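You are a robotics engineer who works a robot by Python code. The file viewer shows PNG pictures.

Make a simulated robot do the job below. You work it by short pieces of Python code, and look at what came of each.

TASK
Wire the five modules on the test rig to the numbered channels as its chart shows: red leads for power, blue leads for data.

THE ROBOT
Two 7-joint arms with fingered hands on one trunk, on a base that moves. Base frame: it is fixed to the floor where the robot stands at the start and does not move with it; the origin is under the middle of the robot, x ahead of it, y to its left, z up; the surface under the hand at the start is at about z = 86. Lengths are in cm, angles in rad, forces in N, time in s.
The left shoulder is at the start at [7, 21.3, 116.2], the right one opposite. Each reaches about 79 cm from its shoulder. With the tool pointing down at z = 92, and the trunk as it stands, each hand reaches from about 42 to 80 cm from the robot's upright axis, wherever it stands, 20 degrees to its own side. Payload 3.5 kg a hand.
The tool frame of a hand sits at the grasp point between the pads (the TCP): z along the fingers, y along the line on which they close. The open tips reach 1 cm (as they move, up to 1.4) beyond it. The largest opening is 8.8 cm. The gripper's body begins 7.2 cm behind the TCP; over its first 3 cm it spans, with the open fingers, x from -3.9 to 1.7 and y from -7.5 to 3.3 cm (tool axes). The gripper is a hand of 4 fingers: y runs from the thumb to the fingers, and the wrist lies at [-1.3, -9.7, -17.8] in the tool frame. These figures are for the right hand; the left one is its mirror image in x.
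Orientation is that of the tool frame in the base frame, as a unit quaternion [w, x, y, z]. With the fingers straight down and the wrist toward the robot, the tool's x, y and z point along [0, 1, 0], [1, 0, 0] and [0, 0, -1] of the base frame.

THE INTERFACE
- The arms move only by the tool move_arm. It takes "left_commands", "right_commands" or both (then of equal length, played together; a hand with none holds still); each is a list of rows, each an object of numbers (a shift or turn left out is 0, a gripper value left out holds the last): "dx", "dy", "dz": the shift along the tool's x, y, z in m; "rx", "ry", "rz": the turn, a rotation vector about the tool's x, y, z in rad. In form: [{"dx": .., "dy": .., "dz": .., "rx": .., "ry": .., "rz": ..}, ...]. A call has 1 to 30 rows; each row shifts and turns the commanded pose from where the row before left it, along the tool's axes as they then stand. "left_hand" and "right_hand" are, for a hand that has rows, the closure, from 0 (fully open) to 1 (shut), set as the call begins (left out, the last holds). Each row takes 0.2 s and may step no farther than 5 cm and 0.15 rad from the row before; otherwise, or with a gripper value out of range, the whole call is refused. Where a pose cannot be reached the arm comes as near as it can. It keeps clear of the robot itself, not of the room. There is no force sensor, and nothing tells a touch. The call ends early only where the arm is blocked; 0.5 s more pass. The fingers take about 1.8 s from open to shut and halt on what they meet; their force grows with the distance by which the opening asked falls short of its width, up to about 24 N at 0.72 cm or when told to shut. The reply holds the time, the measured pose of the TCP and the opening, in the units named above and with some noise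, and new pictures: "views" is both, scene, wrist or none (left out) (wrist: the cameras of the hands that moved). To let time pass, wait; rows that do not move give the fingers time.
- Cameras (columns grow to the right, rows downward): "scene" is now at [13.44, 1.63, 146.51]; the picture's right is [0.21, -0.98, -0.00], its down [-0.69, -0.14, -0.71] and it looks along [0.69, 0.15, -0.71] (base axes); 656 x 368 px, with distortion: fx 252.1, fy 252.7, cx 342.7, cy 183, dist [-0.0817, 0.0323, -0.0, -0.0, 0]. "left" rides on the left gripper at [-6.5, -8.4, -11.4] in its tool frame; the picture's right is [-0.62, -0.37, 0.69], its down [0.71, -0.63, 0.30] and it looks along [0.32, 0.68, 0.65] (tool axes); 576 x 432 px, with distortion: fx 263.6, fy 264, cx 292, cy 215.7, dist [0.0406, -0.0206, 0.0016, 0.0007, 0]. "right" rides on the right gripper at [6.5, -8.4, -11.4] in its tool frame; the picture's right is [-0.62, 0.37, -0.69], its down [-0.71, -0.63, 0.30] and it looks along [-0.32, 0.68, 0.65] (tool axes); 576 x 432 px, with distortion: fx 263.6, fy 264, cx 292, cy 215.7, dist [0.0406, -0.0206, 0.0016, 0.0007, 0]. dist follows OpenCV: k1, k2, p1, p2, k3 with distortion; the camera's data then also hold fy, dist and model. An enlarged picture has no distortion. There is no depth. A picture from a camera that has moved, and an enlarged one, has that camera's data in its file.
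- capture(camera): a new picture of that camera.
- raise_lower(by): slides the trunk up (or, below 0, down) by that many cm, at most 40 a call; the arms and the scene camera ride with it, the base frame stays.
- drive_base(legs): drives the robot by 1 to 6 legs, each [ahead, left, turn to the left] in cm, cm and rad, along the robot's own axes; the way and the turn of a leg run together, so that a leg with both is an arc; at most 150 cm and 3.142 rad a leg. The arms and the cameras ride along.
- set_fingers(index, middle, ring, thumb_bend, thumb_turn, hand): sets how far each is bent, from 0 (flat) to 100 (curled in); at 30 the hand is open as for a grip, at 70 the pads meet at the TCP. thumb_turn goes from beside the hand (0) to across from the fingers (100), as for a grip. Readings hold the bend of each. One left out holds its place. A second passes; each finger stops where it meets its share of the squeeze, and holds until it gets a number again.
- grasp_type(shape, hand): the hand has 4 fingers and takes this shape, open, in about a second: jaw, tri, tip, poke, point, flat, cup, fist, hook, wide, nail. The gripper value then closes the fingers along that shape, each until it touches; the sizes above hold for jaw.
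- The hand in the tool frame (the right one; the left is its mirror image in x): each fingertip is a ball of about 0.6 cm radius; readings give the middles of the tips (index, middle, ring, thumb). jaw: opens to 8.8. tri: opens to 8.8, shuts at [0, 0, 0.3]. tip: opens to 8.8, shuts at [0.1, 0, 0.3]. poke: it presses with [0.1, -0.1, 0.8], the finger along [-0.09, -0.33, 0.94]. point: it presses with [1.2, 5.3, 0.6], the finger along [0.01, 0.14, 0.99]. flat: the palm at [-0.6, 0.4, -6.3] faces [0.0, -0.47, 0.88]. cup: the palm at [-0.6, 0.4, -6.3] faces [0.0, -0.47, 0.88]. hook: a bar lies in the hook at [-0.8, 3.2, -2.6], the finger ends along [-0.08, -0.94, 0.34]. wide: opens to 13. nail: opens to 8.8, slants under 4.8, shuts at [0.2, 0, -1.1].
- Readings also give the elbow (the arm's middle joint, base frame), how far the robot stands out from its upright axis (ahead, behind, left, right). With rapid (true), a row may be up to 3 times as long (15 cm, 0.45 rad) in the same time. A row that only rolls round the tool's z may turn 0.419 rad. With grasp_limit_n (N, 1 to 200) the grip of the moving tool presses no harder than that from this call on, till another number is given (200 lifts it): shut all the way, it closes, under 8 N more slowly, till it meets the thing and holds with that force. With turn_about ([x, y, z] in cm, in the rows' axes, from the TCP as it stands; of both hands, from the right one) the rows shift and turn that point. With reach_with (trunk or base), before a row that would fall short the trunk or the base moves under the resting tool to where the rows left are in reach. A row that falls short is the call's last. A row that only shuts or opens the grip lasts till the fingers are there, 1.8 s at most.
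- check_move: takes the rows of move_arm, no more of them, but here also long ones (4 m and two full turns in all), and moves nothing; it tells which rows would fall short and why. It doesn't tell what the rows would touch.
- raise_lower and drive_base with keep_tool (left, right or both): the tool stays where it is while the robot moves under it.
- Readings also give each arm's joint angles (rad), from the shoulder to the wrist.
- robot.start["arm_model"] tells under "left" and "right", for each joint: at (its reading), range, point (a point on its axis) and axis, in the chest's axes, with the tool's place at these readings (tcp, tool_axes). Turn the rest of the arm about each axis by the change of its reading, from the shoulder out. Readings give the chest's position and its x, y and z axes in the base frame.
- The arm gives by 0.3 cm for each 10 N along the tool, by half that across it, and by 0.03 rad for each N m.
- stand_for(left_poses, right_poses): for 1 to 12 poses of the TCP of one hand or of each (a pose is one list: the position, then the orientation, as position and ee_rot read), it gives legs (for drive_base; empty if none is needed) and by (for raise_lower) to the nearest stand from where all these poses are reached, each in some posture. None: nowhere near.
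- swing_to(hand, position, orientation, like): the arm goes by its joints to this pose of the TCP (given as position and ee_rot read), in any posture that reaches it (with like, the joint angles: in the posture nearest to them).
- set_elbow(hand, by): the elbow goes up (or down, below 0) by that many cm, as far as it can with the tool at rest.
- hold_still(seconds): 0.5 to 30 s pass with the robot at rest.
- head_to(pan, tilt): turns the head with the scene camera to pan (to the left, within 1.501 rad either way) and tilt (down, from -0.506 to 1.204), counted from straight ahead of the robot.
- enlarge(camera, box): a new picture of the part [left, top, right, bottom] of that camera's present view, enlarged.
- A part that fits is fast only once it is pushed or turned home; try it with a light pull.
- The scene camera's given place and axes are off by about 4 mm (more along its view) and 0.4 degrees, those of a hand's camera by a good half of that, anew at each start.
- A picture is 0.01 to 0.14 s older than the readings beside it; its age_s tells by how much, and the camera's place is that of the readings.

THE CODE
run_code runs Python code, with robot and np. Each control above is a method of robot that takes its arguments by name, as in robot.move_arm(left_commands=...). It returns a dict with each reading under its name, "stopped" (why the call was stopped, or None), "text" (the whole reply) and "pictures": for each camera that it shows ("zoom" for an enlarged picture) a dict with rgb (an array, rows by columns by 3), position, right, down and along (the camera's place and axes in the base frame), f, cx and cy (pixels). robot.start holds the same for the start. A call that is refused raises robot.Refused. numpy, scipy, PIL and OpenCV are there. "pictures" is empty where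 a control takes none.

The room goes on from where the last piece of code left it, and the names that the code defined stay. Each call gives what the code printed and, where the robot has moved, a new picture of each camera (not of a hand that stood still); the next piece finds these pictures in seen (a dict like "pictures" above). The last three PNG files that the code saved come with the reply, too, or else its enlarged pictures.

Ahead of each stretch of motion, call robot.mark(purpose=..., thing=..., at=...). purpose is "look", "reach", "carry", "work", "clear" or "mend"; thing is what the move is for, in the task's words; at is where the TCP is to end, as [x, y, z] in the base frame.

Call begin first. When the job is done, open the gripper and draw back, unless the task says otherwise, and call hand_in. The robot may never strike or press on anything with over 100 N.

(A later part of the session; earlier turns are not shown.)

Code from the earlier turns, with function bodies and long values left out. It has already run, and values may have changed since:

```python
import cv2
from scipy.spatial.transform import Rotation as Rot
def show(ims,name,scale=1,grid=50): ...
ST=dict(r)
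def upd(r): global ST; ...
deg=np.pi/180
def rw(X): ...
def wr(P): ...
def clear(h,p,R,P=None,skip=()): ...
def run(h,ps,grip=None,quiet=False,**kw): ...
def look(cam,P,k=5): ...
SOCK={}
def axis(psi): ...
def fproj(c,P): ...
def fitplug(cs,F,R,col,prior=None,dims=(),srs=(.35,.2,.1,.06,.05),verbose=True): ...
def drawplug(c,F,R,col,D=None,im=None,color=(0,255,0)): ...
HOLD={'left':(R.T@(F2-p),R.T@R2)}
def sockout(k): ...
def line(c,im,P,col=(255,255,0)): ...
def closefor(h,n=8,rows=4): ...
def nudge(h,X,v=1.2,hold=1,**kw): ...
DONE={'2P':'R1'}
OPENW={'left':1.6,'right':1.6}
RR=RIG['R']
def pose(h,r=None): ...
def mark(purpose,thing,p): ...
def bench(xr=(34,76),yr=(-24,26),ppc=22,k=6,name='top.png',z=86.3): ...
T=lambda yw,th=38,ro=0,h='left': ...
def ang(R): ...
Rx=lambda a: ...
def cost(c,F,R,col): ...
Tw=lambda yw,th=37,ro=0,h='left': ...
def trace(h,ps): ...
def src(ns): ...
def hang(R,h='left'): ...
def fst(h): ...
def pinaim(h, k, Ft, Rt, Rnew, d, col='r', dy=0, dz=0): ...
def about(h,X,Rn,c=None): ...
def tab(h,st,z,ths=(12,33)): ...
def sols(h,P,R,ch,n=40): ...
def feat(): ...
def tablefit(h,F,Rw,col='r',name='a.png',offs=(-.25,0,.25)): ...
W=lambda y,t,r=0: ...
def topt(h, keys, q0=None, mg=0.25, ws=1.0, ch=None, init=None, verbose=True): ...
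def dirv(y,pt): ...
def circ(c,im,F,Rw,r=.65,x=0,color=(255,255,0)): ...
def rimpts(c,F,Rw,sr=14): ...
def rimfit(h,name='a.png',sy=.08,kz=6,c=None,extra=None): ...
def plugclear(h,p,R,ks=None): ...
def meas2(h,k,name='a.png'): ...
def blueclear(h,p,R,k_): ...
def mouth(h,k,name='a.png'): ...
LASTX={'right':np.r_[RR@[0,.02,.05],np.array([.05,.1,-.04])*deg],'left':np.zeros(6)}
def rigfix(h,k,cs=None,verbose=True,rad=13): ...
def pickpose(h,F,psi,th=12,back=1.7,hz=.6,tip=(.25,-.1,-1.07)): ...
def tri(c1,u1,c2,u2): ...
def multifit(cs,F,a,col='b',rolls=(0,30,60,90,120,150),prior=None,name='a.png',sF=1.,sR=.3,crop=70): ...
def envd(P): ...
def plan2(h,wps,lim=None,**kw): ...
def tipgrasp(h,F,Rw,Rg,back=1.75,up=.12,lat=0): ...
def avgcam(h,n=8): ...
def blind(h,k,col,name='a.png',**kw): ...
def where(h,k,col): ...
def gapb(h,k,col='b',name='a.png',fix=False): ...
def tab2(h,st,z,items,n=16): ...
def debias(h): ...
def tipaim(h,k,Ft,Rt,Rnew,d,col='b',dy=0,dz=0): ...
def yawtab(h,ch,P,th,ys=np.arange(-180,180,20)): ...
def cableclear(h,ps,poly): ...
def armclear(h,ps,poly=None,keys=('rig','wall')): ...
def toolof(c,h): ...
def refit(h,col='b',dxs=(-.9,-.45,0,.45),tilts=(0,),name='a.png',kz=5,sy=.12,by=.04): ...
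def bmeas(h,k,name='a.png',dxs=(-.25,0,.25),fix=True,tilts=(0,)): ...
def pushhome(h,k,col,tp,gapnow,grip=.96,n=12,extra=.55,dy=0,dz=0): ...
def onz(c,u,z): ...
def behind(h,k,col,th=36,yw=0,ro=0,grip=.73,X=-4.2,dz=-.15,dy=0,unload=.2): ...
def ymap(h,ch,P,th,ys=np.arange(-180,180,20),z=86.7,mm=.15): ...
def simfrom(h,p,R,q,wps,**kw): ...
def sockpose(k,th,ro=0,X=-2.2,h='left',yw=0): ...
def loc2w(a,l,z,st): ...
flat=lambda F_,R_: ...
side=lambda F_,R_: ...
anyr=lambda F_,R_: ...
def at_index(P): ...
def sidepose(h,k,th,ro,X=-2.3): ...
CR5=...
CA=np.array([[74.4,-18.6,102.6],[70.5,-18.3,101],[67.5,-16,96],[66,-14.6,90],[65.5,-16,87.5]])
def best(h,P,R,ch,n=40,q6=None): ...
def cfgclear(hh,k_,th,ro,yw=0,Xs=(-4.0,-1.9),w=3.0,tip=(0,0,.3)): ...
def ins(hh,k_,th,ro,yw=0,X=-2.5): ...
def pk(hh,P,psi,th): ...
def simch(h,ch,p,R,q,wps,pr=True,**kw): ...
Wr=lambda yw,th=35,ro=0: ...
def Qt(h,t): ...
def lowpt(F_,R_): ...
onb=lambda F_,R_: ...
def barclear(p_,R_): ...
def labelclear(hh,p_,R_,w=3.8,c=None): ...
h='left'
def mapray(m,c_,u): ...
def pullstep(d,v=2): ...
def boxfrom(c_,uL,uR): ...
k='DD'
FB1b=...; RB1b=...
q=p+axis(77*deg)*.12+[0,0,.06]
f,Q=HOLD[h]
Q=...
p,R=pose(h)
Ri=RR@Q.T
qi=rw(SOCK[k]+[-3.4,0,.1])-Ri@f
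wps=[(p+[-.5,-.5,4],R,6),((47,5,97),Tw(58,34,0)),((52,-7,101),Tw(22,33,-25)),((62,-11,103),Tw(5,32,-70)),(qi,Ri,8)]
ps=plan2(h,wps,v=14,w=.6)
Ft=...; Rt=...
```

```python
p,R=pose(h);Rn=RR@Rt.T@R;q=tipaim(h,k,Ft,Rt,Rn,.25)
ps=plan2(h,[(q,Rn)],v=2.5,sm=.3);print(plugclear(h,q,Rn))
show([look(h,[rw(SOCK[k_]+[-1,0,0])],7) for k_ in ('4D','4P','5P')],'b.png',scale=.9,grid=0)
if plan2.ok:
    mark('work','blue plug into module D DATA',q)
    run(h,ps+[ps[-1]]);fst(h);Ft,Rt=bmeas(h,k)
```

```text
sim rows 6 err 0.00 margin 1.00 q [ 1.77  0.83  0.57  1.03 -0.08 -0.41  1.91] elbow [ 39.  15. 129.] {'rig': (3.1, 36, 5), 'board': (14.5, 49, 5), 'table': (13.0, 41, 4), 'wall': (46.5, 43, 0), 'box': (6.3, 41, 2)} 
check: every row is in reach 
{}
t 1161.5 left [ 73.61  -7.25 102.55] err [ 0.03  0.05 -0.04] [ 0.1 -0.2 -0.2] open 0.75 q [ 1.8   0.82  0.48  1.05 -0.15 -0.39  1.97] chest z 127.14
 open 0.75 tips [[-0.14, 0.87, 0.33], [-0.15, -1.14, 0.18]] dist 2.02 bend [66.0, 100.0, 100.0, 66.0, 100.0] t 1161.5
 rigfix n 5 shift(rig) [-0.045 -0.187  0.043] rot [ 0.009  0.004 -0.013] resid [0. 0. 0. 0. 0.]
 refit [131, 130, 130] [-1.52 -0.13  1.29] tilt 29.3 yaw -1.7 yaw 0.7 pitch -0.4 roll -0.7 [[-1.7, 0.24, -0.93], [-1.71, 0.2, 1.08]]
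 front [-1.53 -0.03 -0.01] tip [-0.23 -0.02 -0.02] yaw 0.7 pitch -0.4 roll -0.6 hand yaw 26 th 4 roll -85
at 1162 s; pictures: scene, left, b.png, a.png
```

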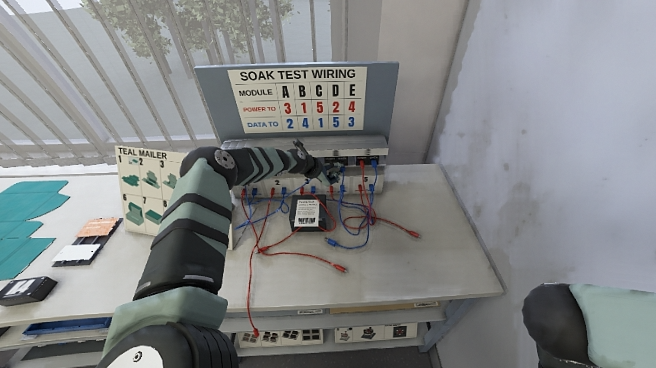

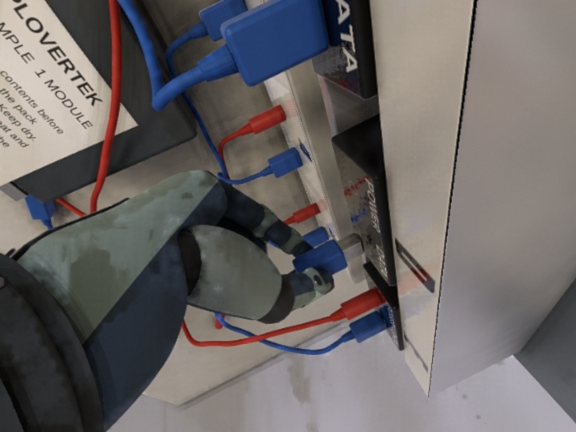

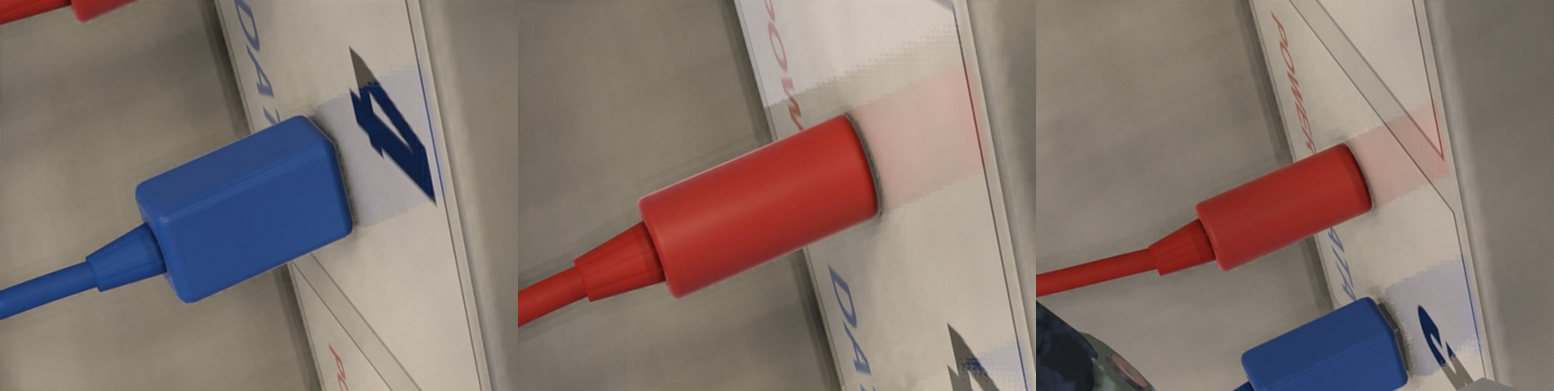

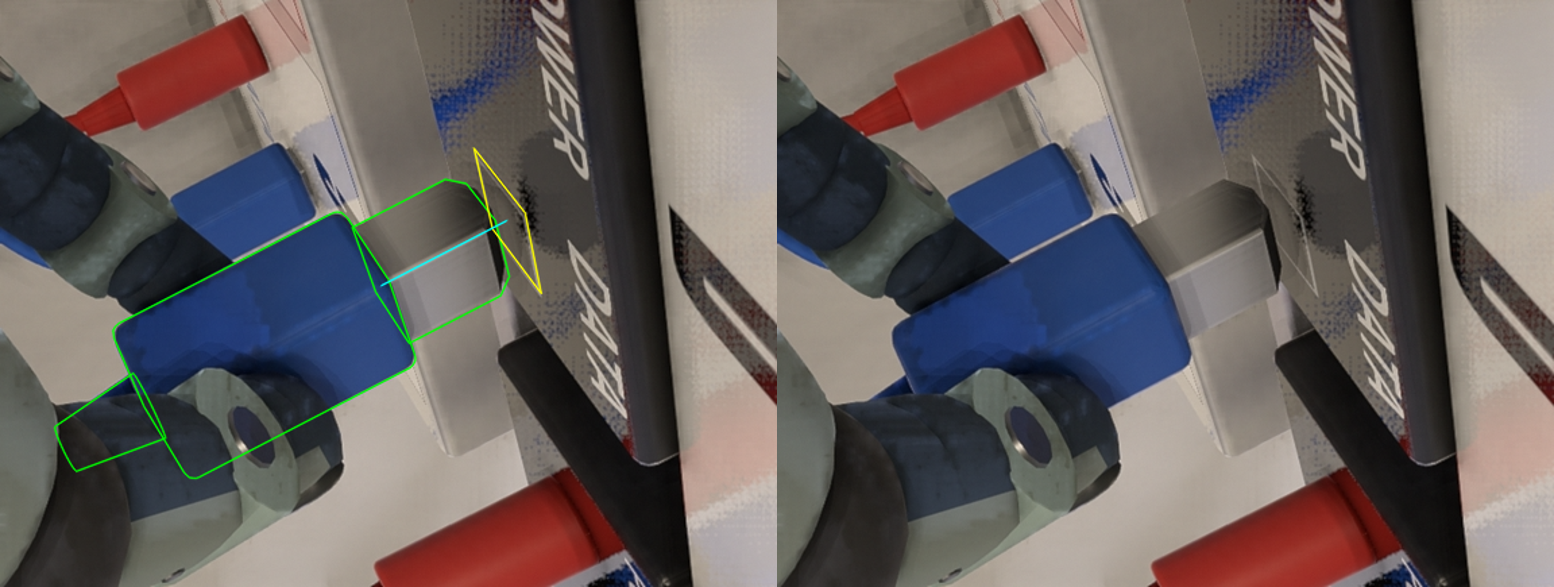

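```python
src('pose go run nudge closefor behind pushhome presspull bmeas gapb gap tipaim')
print(h,k,pose('left'),DONE)
```

```text
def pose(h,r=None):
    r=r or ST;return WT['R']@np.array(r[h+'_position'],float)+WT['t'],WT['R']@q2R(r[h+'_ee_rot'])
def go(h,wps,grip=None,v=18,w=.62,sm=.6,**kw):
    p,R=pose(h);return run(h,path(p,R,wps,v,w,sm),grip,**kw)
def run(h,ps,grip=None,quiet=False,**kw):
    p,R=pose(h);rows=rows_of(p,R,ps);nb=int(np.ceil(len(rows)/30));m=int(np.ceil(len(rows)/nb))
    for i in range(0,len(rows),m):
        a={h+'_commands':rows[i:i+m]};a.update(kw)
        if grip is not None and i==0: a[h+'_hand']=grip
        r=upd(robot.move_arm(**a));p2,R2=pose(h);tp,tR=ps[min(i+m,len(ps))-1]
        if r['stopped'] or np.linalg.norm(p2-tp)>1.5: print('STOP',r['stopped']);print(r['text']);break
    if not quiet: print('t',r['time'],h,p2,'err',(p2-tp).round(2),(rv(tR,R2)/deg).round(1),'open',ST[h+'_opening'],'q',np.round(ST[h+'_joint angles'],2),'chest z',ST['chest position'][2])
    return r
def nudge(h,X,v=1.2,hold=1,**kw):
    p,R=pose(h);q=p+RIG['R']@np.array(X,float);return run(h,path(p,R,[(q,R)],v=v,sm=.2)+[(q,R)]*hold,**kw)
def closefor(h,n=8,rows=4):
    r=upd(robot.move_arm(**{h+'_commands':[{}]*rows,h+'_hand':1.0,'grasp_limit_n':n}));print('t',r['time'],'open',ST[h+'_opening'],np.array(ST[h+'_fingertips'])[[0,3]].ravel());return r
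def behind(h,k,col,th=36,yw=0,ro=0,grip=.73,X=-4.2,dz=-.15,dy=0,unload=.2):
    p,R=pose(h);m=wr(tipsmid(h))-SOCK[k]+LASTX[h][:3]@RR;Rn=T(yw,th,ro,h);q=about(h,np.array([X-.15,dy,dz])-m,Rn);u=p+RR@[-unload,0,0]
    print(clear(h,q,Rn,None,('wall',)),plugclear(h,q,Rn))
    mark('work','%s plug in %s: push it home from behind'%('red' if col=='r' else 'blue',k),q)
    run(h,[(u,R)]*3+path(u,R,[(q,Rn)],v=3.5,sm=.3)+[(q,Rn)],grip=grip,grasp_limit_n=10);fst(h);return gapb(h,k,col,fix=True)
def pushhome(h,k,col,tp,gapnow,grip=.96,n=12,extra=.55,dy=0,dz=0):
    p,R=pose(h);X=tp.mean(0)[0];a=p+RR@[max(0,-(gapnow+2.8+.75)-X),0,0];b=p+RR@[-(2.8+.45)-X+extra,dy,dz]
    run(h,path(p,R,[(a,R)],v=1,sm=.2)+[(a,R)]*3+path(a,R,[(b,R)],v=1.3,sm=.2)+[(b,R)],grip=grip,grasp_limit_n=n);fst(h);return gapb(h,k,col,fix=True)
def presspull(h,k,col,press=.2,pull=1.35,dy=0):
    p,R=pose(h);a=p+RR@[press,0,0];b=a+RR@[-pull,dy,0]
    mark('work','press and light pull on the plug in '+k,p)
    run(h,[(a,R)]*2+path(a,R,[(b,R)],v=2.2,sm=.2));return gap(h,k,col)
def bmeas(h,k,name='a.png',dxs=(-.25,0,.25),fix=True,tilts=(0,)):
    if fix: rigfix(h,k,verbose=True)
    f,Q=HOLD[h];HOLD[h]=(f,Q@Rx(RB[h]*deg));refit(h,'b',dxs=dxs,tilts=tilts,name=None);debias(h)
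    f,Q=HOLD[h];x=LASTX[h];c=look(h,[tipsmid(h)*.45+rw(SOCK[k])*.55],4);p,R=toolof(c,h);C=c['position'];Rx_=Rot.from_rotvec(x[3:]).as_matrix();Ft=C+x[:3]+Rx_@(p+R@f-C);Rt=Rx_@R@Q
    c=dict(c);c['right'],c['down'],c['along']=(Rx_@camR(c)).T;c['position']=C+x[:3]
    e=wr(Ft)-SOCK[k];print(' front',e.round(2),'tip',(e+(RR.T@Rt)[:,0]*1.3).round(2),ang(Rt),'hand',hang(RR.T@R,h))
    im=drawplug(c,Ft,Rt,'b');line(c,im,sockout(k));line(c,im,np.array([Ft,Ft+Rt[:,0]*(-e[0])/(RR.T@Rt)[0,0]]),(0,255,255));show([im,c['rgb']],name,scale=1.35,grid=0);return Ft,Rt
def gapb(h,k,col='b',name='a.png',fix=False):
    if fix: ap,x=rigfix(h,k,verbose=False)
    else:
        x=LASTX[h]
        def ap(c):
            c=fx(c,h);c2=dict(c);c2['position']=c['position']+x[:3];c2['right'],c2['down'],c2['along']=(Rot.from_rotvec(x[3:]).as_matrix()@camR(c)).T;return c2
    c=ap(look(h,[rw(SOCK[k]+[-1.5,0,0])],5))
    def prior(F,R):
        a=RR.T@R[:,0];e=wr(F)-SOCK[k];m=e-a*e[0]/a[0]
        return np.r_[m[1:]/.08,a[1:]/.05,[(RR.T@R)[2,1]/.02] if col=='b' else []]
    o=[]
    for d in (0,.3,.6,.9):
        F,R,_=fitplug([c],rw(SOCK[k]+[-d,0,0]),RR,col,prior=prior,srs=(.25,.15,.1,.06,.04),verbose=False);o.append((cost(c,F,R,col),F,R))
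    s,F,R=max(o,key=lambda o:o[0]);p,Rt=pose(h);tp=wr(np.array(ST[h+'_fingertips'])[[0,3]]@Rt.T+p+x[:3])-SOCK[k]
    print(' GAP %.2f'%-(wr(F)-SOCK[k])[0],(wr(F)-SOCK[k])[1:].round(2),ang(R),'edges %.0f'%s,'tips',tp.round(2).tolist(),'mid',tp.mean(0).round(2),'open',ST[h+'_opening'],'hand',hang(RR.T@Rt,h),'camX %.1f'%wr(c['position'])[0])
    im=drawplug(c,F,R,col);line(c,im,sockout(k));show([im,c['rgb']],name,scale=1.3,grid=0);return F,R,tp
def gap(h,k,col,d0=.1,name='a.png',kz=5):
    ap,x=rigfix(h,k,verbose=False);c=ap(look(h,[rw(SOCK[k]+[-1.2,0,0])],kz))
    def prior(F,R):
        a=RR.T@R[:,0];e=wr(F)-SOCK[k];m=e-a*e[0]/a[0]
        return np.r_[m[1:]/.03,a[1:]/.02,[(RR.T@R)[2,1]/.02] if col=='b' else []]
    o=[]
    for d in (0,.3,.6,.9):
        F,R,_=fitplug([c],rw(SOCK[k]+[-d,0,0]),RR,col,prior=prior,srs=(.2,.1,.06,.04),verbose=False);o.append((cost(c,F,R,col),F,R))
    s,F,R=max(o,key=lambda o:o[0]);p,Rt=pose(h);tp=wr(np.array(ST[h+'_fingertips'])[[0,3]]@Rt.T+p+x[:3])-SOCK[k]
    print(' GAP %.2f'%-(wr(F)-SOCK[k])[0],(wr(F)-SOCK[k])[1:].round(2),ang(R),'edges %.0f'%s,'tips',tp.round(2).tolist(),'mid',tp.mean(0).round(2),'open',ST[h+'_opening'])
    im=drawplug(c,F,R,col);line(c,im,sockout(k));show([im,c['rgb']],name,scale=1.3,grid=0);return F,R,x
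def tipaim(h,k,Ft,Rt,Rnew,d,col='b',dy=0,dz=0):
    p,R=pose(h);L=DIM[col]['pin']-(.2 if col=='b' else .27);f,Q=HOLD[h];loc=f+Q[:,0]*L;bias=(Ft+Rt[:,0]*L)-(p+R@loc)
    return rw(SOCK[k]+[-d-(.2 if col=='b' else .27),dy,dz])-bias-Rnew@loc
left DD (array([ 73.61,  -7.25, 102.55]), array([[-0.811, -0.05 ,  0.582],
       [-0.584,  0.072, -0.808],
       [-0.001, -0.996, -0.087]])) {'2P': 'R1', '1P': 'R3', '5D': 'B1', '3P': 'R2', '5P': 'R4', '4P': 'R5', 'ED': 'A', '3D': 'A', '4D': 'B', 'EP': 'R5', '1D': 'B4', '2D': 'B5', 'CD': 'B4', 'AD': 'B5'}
at 1162 s; pictures: none, as the robot has not moved
```

```python
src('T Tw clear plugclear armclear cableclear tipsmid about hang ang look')
Ft,Rt=bmeas(h,k)
p,R=pose(h)
for d in (0,.6,1.25):
    q=p+RR@[d,0,0];print(d,clear(h,q,R,None,('wall',)),plugclear(h,q,R))
print(OPENW)
```

```text
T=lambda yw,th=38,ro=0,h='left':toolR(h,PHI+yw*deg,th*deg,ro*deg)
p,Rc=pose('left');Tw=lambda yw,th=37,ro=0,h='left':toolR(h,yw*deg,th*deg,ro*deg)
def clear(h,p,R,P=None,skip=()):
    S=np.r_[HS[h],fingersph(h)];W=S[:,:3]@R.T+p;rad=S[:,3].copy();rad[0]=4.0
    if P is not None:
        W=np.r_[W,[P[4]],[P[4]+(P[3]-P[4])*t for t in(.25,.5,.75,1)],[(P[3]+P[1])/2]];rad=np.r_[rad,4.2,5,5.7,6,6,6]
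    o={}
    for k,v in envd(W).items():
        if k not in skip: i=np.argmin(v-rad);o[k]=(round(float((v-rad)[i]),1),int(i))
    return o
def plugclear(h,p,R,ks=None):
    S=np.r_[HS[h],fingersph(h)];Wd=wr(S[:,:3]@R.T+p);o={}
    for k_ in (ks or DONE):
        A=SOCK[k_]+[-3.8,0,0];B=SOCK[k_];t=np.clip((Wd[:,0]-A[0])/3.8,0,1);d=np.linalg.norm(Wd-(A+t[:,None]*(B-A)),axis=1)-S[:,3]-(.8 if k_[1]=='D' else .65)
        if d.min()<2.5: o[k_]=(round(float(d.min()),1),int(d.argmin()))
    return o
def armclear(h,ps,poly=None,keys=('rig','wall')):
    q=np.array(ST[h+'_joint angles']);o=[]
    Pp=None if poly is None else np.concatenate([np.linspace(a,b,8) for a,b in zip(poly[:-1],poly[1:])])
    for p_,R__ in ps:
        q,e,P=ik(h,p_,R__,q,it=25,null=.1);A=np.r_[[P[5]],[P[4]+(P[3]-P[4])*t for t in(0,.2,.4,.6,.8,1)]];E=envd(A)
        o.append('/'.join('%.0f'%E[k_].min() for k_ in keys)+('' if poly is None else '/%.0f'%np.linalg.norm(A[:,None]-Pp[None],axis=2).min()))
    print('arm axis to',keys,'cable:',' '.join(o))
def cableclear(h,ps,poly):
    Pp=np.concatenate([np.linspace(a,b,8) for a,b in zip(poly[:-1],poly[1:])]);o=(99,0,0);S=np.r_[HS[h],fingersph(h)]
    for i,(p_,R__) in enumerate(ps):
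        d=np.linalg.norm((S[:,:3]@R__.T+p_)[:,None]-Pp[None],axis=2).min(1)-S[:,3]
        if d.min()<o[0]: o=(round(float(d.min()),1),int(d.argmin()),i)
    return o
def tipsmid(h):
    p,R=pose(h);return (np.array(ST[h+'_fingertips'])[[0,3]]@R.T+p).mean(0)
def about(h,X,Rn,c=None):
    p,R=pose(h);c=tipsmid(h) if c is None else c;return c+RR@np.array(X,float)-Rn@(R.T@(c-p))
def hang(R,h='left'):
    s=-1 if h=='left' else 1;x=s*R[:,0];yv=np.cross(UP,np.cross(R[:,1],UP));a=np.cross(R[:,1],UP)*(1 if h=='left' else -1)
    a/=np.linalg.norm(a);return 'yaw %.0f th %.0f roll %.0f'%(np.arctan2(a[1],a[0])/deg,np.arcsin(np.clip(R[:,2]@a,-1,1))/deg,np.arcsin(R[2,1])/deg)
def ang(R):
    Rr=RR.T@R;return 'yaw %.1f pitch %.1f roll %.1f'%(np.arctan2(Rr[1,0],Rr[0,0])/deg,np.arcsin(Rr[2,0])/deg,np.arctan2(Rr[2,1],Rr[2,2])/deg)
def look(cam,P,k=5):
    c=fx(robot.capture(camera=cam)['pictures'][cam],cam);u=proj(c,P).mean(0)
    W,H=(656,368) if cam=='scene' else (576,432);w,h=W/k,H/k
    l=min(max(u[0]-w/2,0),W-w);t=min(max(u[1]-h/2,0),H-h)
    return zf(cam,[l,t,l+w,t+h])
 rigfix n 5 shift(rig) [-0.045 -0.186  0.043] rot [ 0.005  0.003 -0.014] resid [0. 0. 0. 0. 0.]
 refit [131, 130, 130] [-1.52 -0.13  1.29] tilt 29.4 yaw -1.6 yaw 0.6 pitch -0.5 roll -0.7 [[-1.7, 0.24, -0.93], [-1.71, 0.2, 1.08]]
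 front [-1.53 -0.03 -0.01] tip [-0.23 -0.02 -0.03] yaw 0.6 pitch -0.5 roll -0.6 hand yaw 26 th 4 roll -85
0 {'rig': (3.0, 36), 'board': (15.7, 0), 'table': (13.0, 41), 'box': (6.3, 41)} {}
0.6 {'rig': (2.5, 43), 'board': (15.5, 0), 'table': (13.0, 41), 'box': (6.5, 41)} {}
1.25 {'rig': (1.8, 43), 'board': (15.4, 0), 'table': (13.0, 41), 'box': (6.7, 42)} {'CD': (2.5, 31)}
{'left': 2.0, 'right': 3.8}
at 1162 s; pictures: a.png
```

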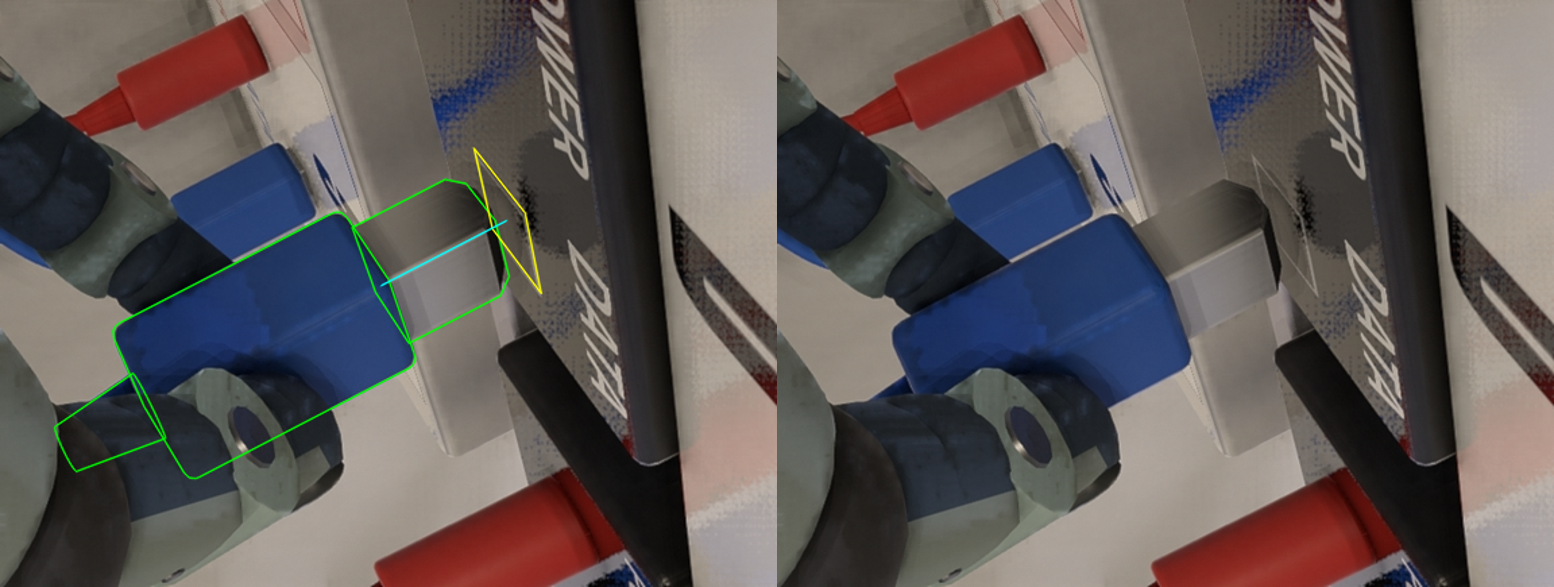

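```python
p,R=pose(h);q=p+RR@[1.25,.02,.02]
mark('work','blue plug into DD (module D data)',q)
nudge(h,[1.25,.02,.02],v=1.2);fst(h)
F,Rp,tp=gapb(h,k,'b',fix=True)
```

```text
t 1163.8 left [ 74.69  -7.28 102.55] err [-0.16 -0.18 -0.02] [-0.1 -0.  -0.1] open 0.79 q [ 1.74  0.79  0.52  0.94 -0.17 -0.45  1.99] chest z 127.17
 open 0.79 tips [[-0.13, 0.83, 0.33], [-0.02, -0.65, 0.07]] dist 1.51 bend [69.0, 100.0, 100.0, 67.0, 100.0] t 1163.8
few matches 1
 (face match failed, last correction used)
 GAP 1.04 [-0.19  0.12] yaw 4.1 pitch -4.4 roll 0.2 edges 97 tips [[-2.22, -0.14, -0.85], [-2.37, -0.08, 0.64]] mid [-2.3  -0.11 -0.11] open 0.79 hand yaw 31 th -1 roll -85 camX -2.1
at 1166 s; pictures: scene, left, a.png
```

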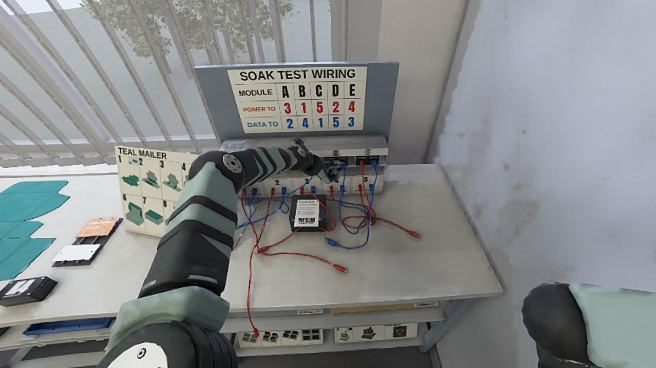

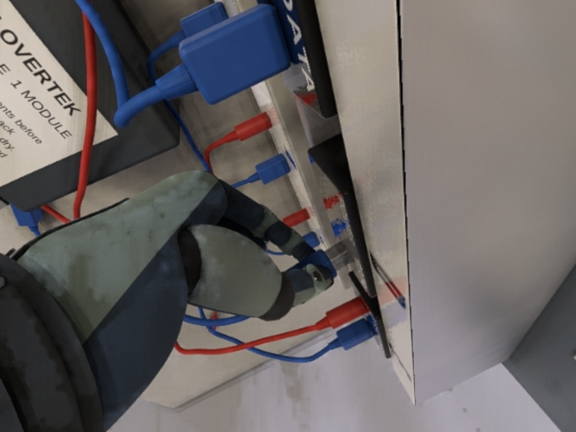

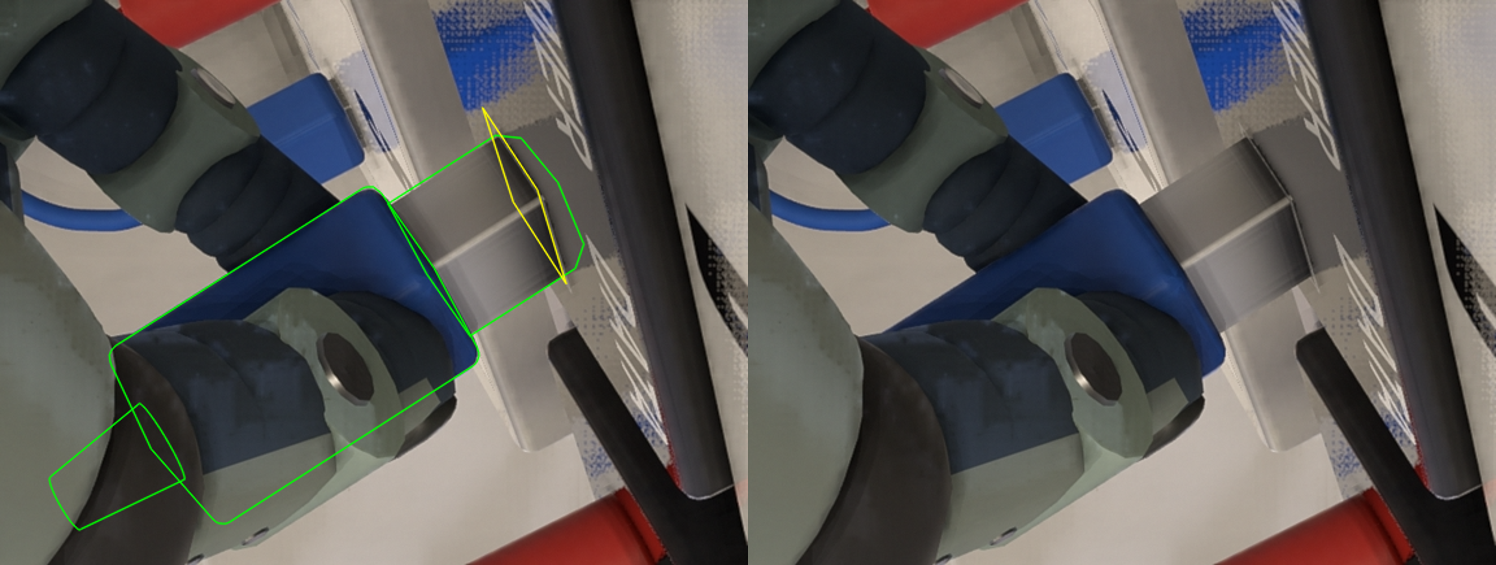

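```python
c1=look('left',[rw(SOCK[k]+[-2,0,0])],3);c2=look('scene',[rw(SOCK[k]+[-2,0,0])],6)
show([c1['rgb'],c2['rgb']],'a.png',scale=1.5,grid=0)
fst(h);print(ST['left_fingertips'],ST['left_opening'])
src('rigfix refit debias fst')
```

```text
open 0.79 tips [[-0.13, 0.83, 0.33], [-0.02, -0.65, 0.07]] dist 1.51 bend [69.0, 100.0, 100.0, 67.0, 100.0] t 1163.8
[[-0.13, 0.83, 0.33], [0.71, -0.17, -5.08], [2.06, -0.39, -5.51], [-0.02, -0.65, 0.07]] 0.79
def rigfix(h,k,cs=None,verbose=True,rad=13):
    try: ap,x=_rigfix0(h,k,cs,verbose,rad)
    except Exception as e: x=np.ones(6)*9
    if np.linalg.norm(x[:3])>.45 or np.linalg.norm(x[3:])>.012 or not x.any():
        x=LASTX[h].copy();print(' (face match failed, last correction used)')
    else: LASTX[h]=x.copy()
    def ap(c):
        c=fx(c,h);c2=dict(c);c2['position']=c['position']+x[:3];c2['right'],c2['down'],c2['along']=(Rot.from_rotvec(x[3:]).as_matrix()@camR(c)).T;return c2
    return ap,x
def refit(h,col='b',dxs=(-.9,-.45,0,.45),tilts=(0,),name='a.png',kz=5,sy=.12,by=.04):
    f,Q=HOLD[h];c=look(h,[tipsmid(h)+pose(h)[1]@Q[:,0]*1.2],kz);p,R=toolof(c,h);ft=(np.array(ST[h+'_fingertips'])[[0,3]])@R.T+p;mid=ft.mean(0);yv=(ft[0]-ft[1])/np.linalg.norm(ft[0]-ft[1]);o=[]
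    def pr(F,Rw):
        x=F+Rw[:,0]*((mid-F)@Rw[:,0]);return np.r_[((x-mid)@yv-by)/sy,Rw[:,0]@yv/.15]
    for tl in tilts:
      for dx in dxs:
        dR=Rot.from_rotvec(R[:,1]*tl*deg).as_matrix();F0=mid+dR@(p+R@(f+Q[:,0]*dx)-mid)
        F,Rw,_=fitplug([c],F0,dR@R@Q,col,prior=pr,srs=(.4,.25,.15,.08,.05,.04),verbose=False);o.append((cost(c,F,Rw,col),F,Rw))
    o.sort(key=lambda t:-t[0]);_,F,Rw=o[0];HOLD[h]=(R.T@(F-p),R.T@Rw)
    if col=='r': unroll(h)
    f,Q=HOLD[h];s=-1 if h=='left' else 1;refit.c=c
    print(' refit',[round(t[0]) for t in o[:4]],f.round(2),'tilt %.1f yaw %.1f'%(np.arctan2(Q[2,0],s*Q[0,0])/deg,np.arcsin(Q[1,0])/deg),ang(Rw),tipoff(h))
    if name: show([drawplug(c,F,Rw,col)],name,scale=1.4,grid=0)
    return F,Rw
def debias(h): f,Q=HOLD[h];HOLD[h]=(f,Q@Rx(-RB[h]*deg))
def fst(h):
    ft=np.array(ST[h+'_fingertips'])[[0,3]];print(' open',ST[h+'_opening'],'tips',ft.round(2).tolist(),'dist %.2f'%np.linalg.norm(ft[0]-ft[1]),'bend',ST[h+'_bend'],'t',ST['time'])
at 1166 s; pictures: a.png
```

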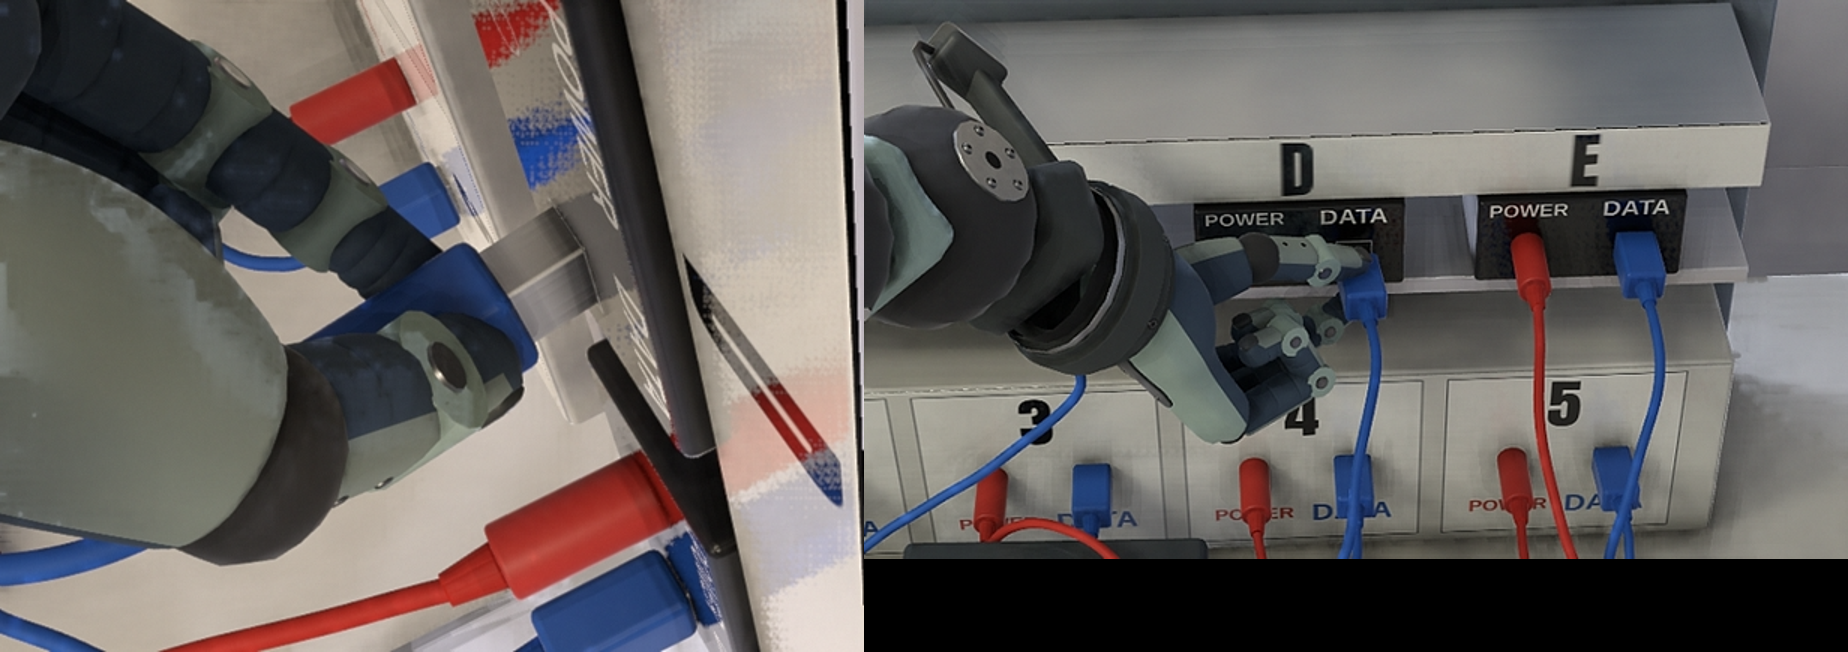

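```python
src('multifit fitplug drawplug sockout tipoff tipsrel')
print(LASTX[h])
p,R=pose(h);print(p,ST['left_joint angles'])
```

```text
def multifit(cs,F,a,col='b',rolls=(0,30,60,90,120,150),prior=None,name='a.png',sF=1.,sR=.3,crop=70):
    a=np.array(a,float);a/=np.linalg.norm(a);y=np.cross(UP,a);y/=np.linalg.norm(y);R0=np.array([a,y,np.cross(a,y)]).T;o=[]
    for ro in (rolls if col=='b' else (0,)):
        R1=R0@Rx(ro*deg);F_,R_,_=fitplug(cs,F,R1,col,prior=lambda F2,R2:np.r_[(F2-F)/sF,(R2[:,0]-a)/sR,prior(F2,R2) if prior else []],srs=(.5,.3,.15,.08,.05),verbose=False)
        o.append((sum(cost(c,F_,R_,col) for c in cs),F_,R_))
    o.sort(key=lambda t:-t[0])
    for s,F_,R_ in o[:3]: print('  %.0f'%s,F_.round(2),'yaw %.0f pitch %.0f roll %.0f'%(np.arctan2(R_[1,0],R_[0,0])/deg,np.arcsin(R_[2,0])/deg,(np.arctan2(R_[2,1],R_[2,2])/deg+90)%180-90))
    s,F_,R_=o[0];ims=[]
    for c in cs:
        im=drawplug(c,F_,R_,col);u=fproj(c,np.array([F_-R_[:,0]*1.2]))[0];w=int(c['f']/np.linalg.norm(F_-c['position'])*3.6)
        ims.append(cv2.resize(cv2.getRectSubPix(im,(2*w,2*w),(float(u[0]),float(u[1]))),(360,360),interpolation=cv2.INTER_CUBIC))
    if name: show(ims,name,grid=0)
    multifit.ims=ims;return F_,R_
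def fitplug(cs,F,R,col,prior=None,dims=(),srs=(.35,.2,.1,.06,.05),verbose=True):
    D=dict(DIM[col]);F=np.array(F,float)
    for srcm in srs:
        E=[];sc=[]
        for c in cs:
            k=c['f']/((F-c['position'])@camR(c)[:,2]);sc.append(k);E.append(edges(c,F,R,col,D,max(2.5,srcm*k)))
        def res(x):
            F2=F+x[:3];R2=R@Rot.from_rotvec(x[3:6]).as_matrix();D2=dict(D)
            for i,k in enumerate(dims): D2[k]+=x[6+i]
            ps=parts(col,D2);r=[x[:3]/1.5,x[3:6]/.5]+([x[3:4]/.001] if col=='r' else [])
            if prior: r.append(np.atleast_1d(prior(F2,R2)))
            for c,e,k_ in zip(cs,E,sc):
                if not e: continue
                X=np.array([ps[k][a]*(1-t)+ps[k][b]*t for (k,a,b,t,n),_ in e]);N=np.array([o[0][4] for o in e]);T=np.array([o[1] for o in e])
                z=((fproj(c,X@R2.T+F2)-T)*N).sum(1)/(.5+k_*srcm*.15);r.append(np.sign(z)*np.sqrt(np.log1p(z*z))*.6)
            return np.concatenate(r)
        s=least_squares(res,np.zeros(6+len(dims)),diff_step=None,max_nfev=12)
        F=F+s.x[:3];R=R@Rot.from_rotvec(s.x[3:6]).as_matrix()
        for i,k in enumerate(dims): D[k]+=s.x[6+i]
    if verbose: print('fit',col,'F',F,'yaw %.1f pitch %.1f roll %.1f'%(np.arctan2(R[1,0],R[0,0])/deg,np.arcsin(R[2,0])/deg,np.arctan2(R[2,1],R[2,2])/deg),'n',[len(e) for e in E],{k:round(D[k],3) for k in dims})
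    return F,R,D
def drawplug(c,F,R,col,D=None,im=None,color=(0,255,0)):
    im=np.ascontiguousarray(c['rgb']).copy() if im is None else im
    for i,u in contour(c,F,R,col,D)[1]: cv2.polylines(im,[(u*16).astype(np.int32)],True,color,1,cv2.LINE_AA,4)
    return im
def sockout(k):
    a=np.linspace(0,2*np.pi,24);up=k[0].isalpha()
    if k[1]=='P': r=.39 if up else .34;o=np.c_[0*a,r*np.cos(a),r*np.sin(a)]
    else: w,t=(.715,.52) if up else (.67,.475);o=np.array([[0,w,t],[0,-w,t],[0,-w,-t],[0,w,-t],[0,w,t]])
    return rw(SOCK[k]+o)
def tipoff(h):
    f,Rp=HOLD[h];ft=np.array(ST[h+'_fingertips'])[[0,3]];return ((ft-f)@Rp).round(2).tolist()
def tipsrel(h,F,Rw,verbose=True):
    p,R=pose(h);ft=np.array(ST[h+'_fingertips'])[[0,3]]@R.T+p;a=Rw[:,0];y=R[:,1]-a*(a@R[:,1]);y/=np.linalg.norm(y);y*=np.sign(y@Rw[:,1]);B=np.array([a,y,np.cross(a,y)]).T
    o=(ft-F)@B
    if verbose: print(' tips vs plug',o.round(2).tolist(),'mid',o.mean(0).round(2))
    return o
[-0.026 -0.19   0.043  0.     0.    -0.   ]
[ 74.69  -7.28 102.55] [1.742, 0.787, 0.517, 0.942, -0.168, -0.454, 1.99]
at 1166 s; pictures: none, as the robot has not moved
```

```python
c1=look('left',[rw(SOCK[k]+[-2,0,0])],4);c2=look('scene',[rw(SOCK[k]+[-2,0,0])],12)
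x=LASTX[h];c1b=dict(c1);c1b['position']=c1['position']+x[:3]
o=[]
for pit in (-8,0,8,16):
  for ro in (-20,0,20):
    R0=RR@Rot.from_euler('y',-pit*deg).as_matrix()@Rx(ro*deg)
    def prior(F,R):
        a=RR.T@R[:,0];e=wr(F)-SOCK[k];m=e-a*e[0]/a[0];return m[1:]/.15
    F0=rw(SOCK[k])-R0[:,0]*1.05
    F,Rq,_=fitplug([c1b],F0,R0,'b',prior=prior,srs=(.3,.15,.1,.06,.04),verbose=False);o.append((cost(c1b,F,Rq,'b'),F,Rq))
o.sort(key=lambda t:-t[0])
for s,F,Rq in o[:5]: print(round(s),(wr(F)-SOCK[k]).round(2),ang(Rq))
s,F,Rq=o[0]
ft=np.array(ST[h+'_fingertips'])[[0,3]]@R.T+p+x[:3];print(((ft-F)@Rq).round(2))
im=drawplug(c1b,F,Rq,'b');line(c1b,im,sockout(k))
for t_ in ft:
    u=fproj(c1b,np.array([t_]))[0];cv2.circle(im,(int(u[0]),int(u[1])),int(c1b['f']*.6/np.linalg.norm(t_-c1b['position'])),(255,0,255),1)
im2=drawplug(c2,F,Rq,'b');line(c2,im2,sockout(k))
show([im,im2,c2['rgb']],'a.png',scale=1,grid=0)
```

```text
81 [-1.04 -0.23  0.09] yaw 4.2 pitch -4.4 roll -0.3
81 [-1.04 -0.22  0.09] yaw 4.1 pitch -4.4 roll -0.2
79 [-1.04 -0.23  0.09] yaw 4.2 pitch -4.4 roll -0.3
79 [-1.04 -0.22  0.09] yaw 4.2 pitch -4.4 roll -0.3
73 [-1.06 -0.1   0.14] yaw 3.4 pitch -4.5 roll -41.9
[[-1.09  0.18 -1.03]
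 [-1.36  0.24  0.45]]
at 1166 s; pictures: a.png
```

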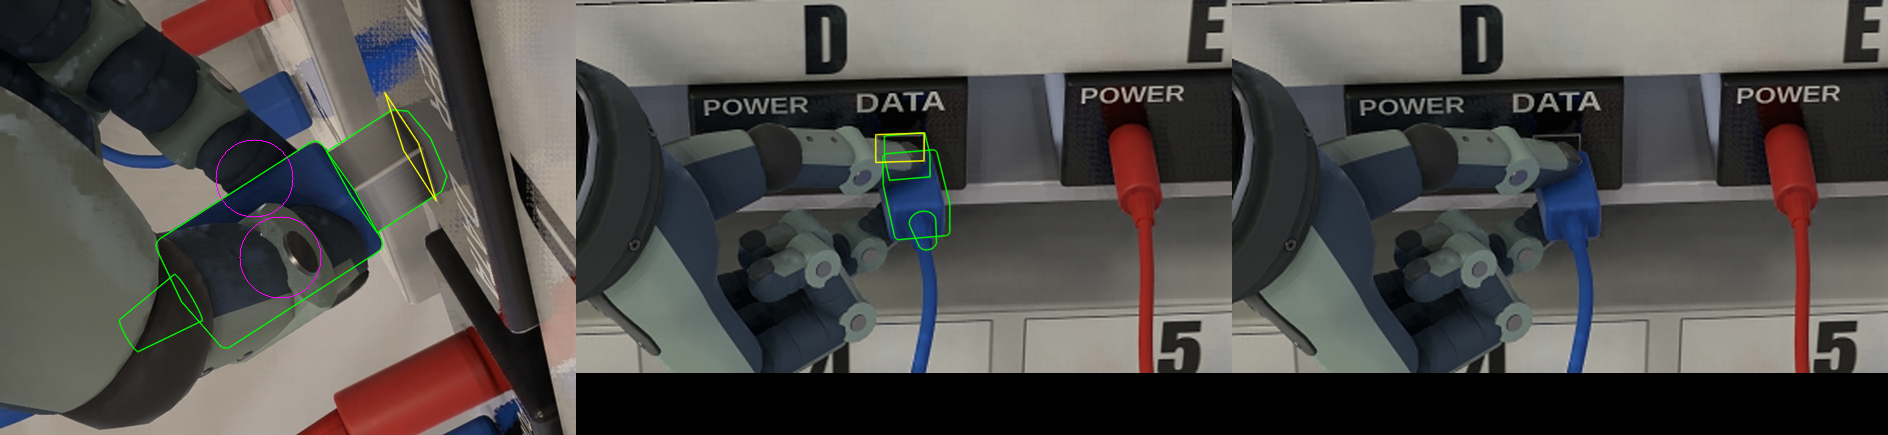

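```python
r=robot.capture(camera='left');print({k_:v for k_,v in r.items() if k_ not in('pictures','text')});print(r['text'][:1500])
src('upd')
```

```text
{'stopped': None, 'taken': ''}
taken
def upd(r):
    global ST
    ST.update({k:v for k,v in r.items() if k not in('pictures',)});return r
at 1166 s; pictures: none, as the robot has not moved
```

```python
r=upd(robot.hold_still(seconds=.5));fst(h);print(pose(h)[0])
p,R=pose(h);ft=np.array(ST[h+'_fingertips'])[[0,3]]@R.T+p+x[:3];print(((ft-F)@Rq).round(2))
```

```text
open 0.72 tips [[-0.13, 0.83, 0.33], [-0.18, -0.93, 0.26]] dist 1.76 bend [69.0, 100.0, 100.0, 67.0, 100.0] t 1166.7
[ 74.85  -7.13 102.53]
[[-0.9   0.3  -1.03]
 [-0.96  0.23  0.73]]
at 1167 s; pictures: scene
```

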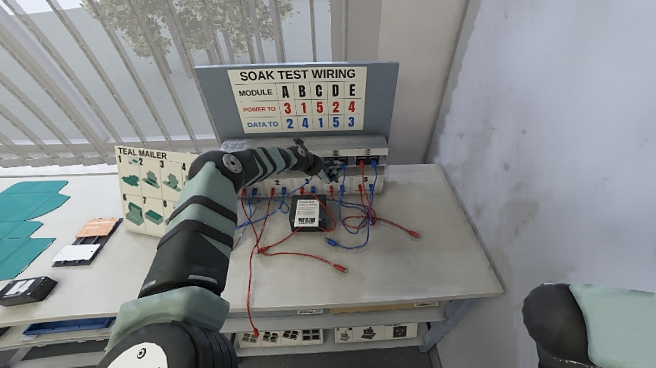

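```python
p,R=pose(h);q=p+RR@[-.08,.16,-.14]
mark('work','blue plug in DD: line its tail up with the socket',q)
nudge(h,[-.08,.16,-.14],v=.5,hold=2);fst(h)
def freefit(h,k,col='b',kz=4,name='a.png',gaps=(1.05,.6),pits=(-5,5),yaws=(0,)):
    c1=look(h,[rw(SOCK[k]+[-1.8,0,0])],kz);x=LASTX[h];c=dict(c1);c['position']=c1['position']+x[:3];o=[]
    def prior(F,R):
        a=RR.T@R[:,0];e=wr(F)-SOCK[k];m=e-a*e[0]/a[0];return np.r_[m[1:]/.15,[(RR.T@R)[2,1]/.05] if col=='b' else []]
    for g in gaps:
      for pit in pits:
       for yw in yaws:
        R0=RR@Rot.from_euler('z',yw*deg).as_matrix()@Rot.from_euler('y',-pit*deg).as_matrix()
        F,Rq,_=fitplug([c],rw(SOCK[k])-R0[:,0]*g,R0,col,prior=prior,srs=(.3,.15,.1,.06,.04),verbose=False);o.append((cost(c,F,Rq,col),F,Rq))
    o.sort(key=lambda t:-t[0])
    for s,F,Rq in o[:2]: print(' ',round(s),(wr(F)-SOCK[k]).round(2),ang(Rq))
    s,F,Rq=o[0];p,R=toolof(c1,h);ft=np.array(ST[h+'_fingertips'])[[0,3]]@R.T+p+x[:3];print('  tips on plug',((ft-F)@Rq).round(2).tolist(),'camX %.1f'%wr(c['position'])[0])
    im=drawplug(c,F,Rq,col);line(c,im,sockout(k));show([im,c['rgb']],name,scale=1.3,grid=0);return F,Rq
F,Rq=freefit(h,k)
```

```text
t 1168.0 left [ 74.73  -7.11 102.61] err [-0.02 -0.13  0.22] [0. 0. 0.] open 0.7 q [ 1.75  0.79  0.51  0.95 -0.17 -0.45  1.99] chest z 127.25
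 open 0.7 tips [[-0.13, 0.83, 0.33], [-0.13, -0.92, 0.17]] dist 1.76 bend [69.0, 100.0, 100.0, 67.0, 100.0] t 1168.0
  89 [-1.15 -0.3   0.14] yaw 1.9 pitch -0.5 roll -0.1
  54 [-0.7  -0.25  0.15] yaw 2.0 pitch -0.4 roll 0.2
  tips on plug [[-0.83, 0.45, -1.05], [-0.86, 0.45, 0.7]] camX -2.2
at 1168 s; pictures: scene, a.png
```

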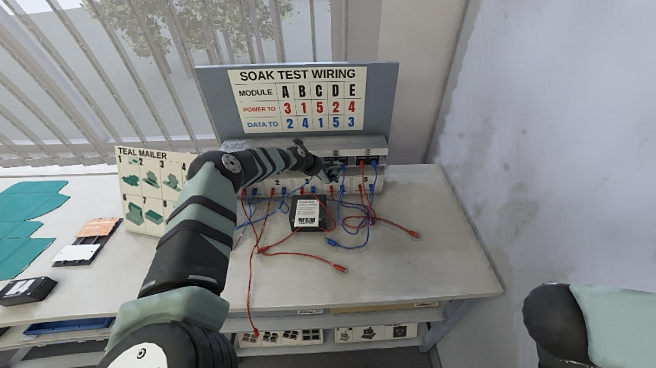

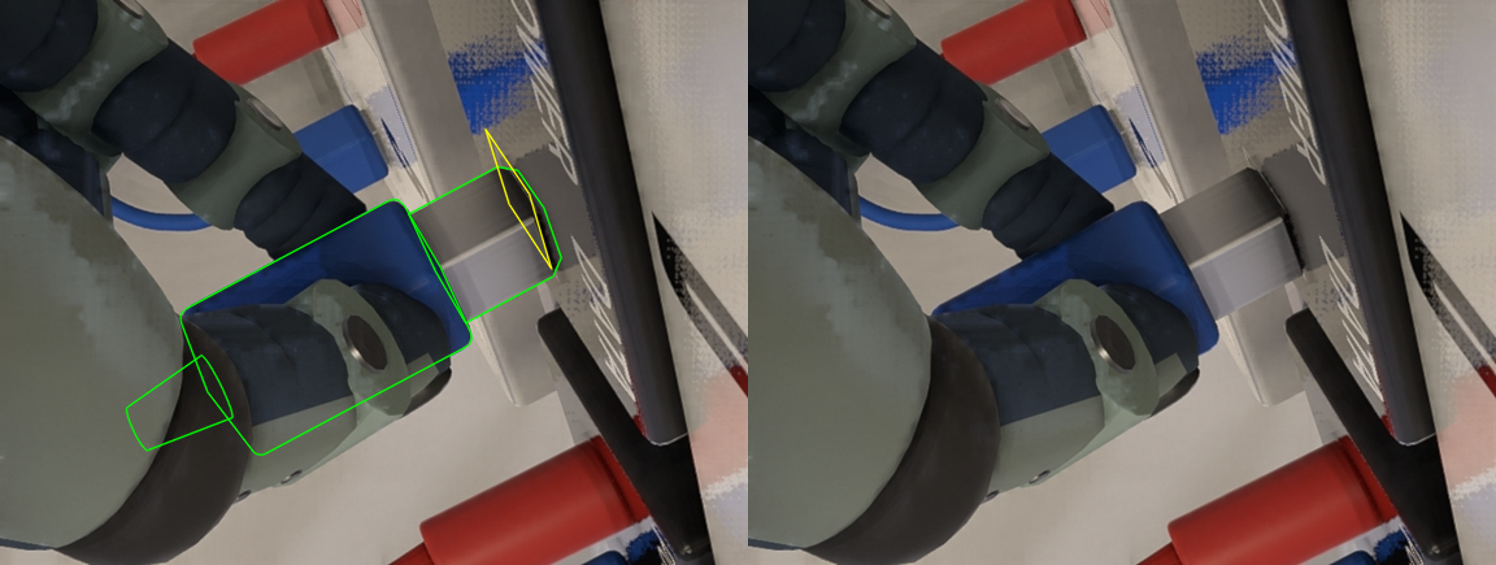

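```python
c2=look('scene',[rw(SOCK[k]+[-1,0,0])],24)
print(c2['f'],np.linalg.norm(c2['position']-rw(SOCK[k])),RR.T@(rw(SOCK[k])-c2['position']))
im2=drawplug(c2,F,Rq,'b');line(c2,im2,sockout(k))
show([im2,c2['rgb']],'a.png',scale=1.4,grid=0)
print(RR.T@(rw(SOCK[k])-look('left',[rw(SOCK[k])],4)['position']))
```

```text
3720.1 88.75193933337594 [ 69.585  -4.194 -54.93 ]
[  2.163 -12.825  -9.104]
at 1168 s; pictures: a.png
```

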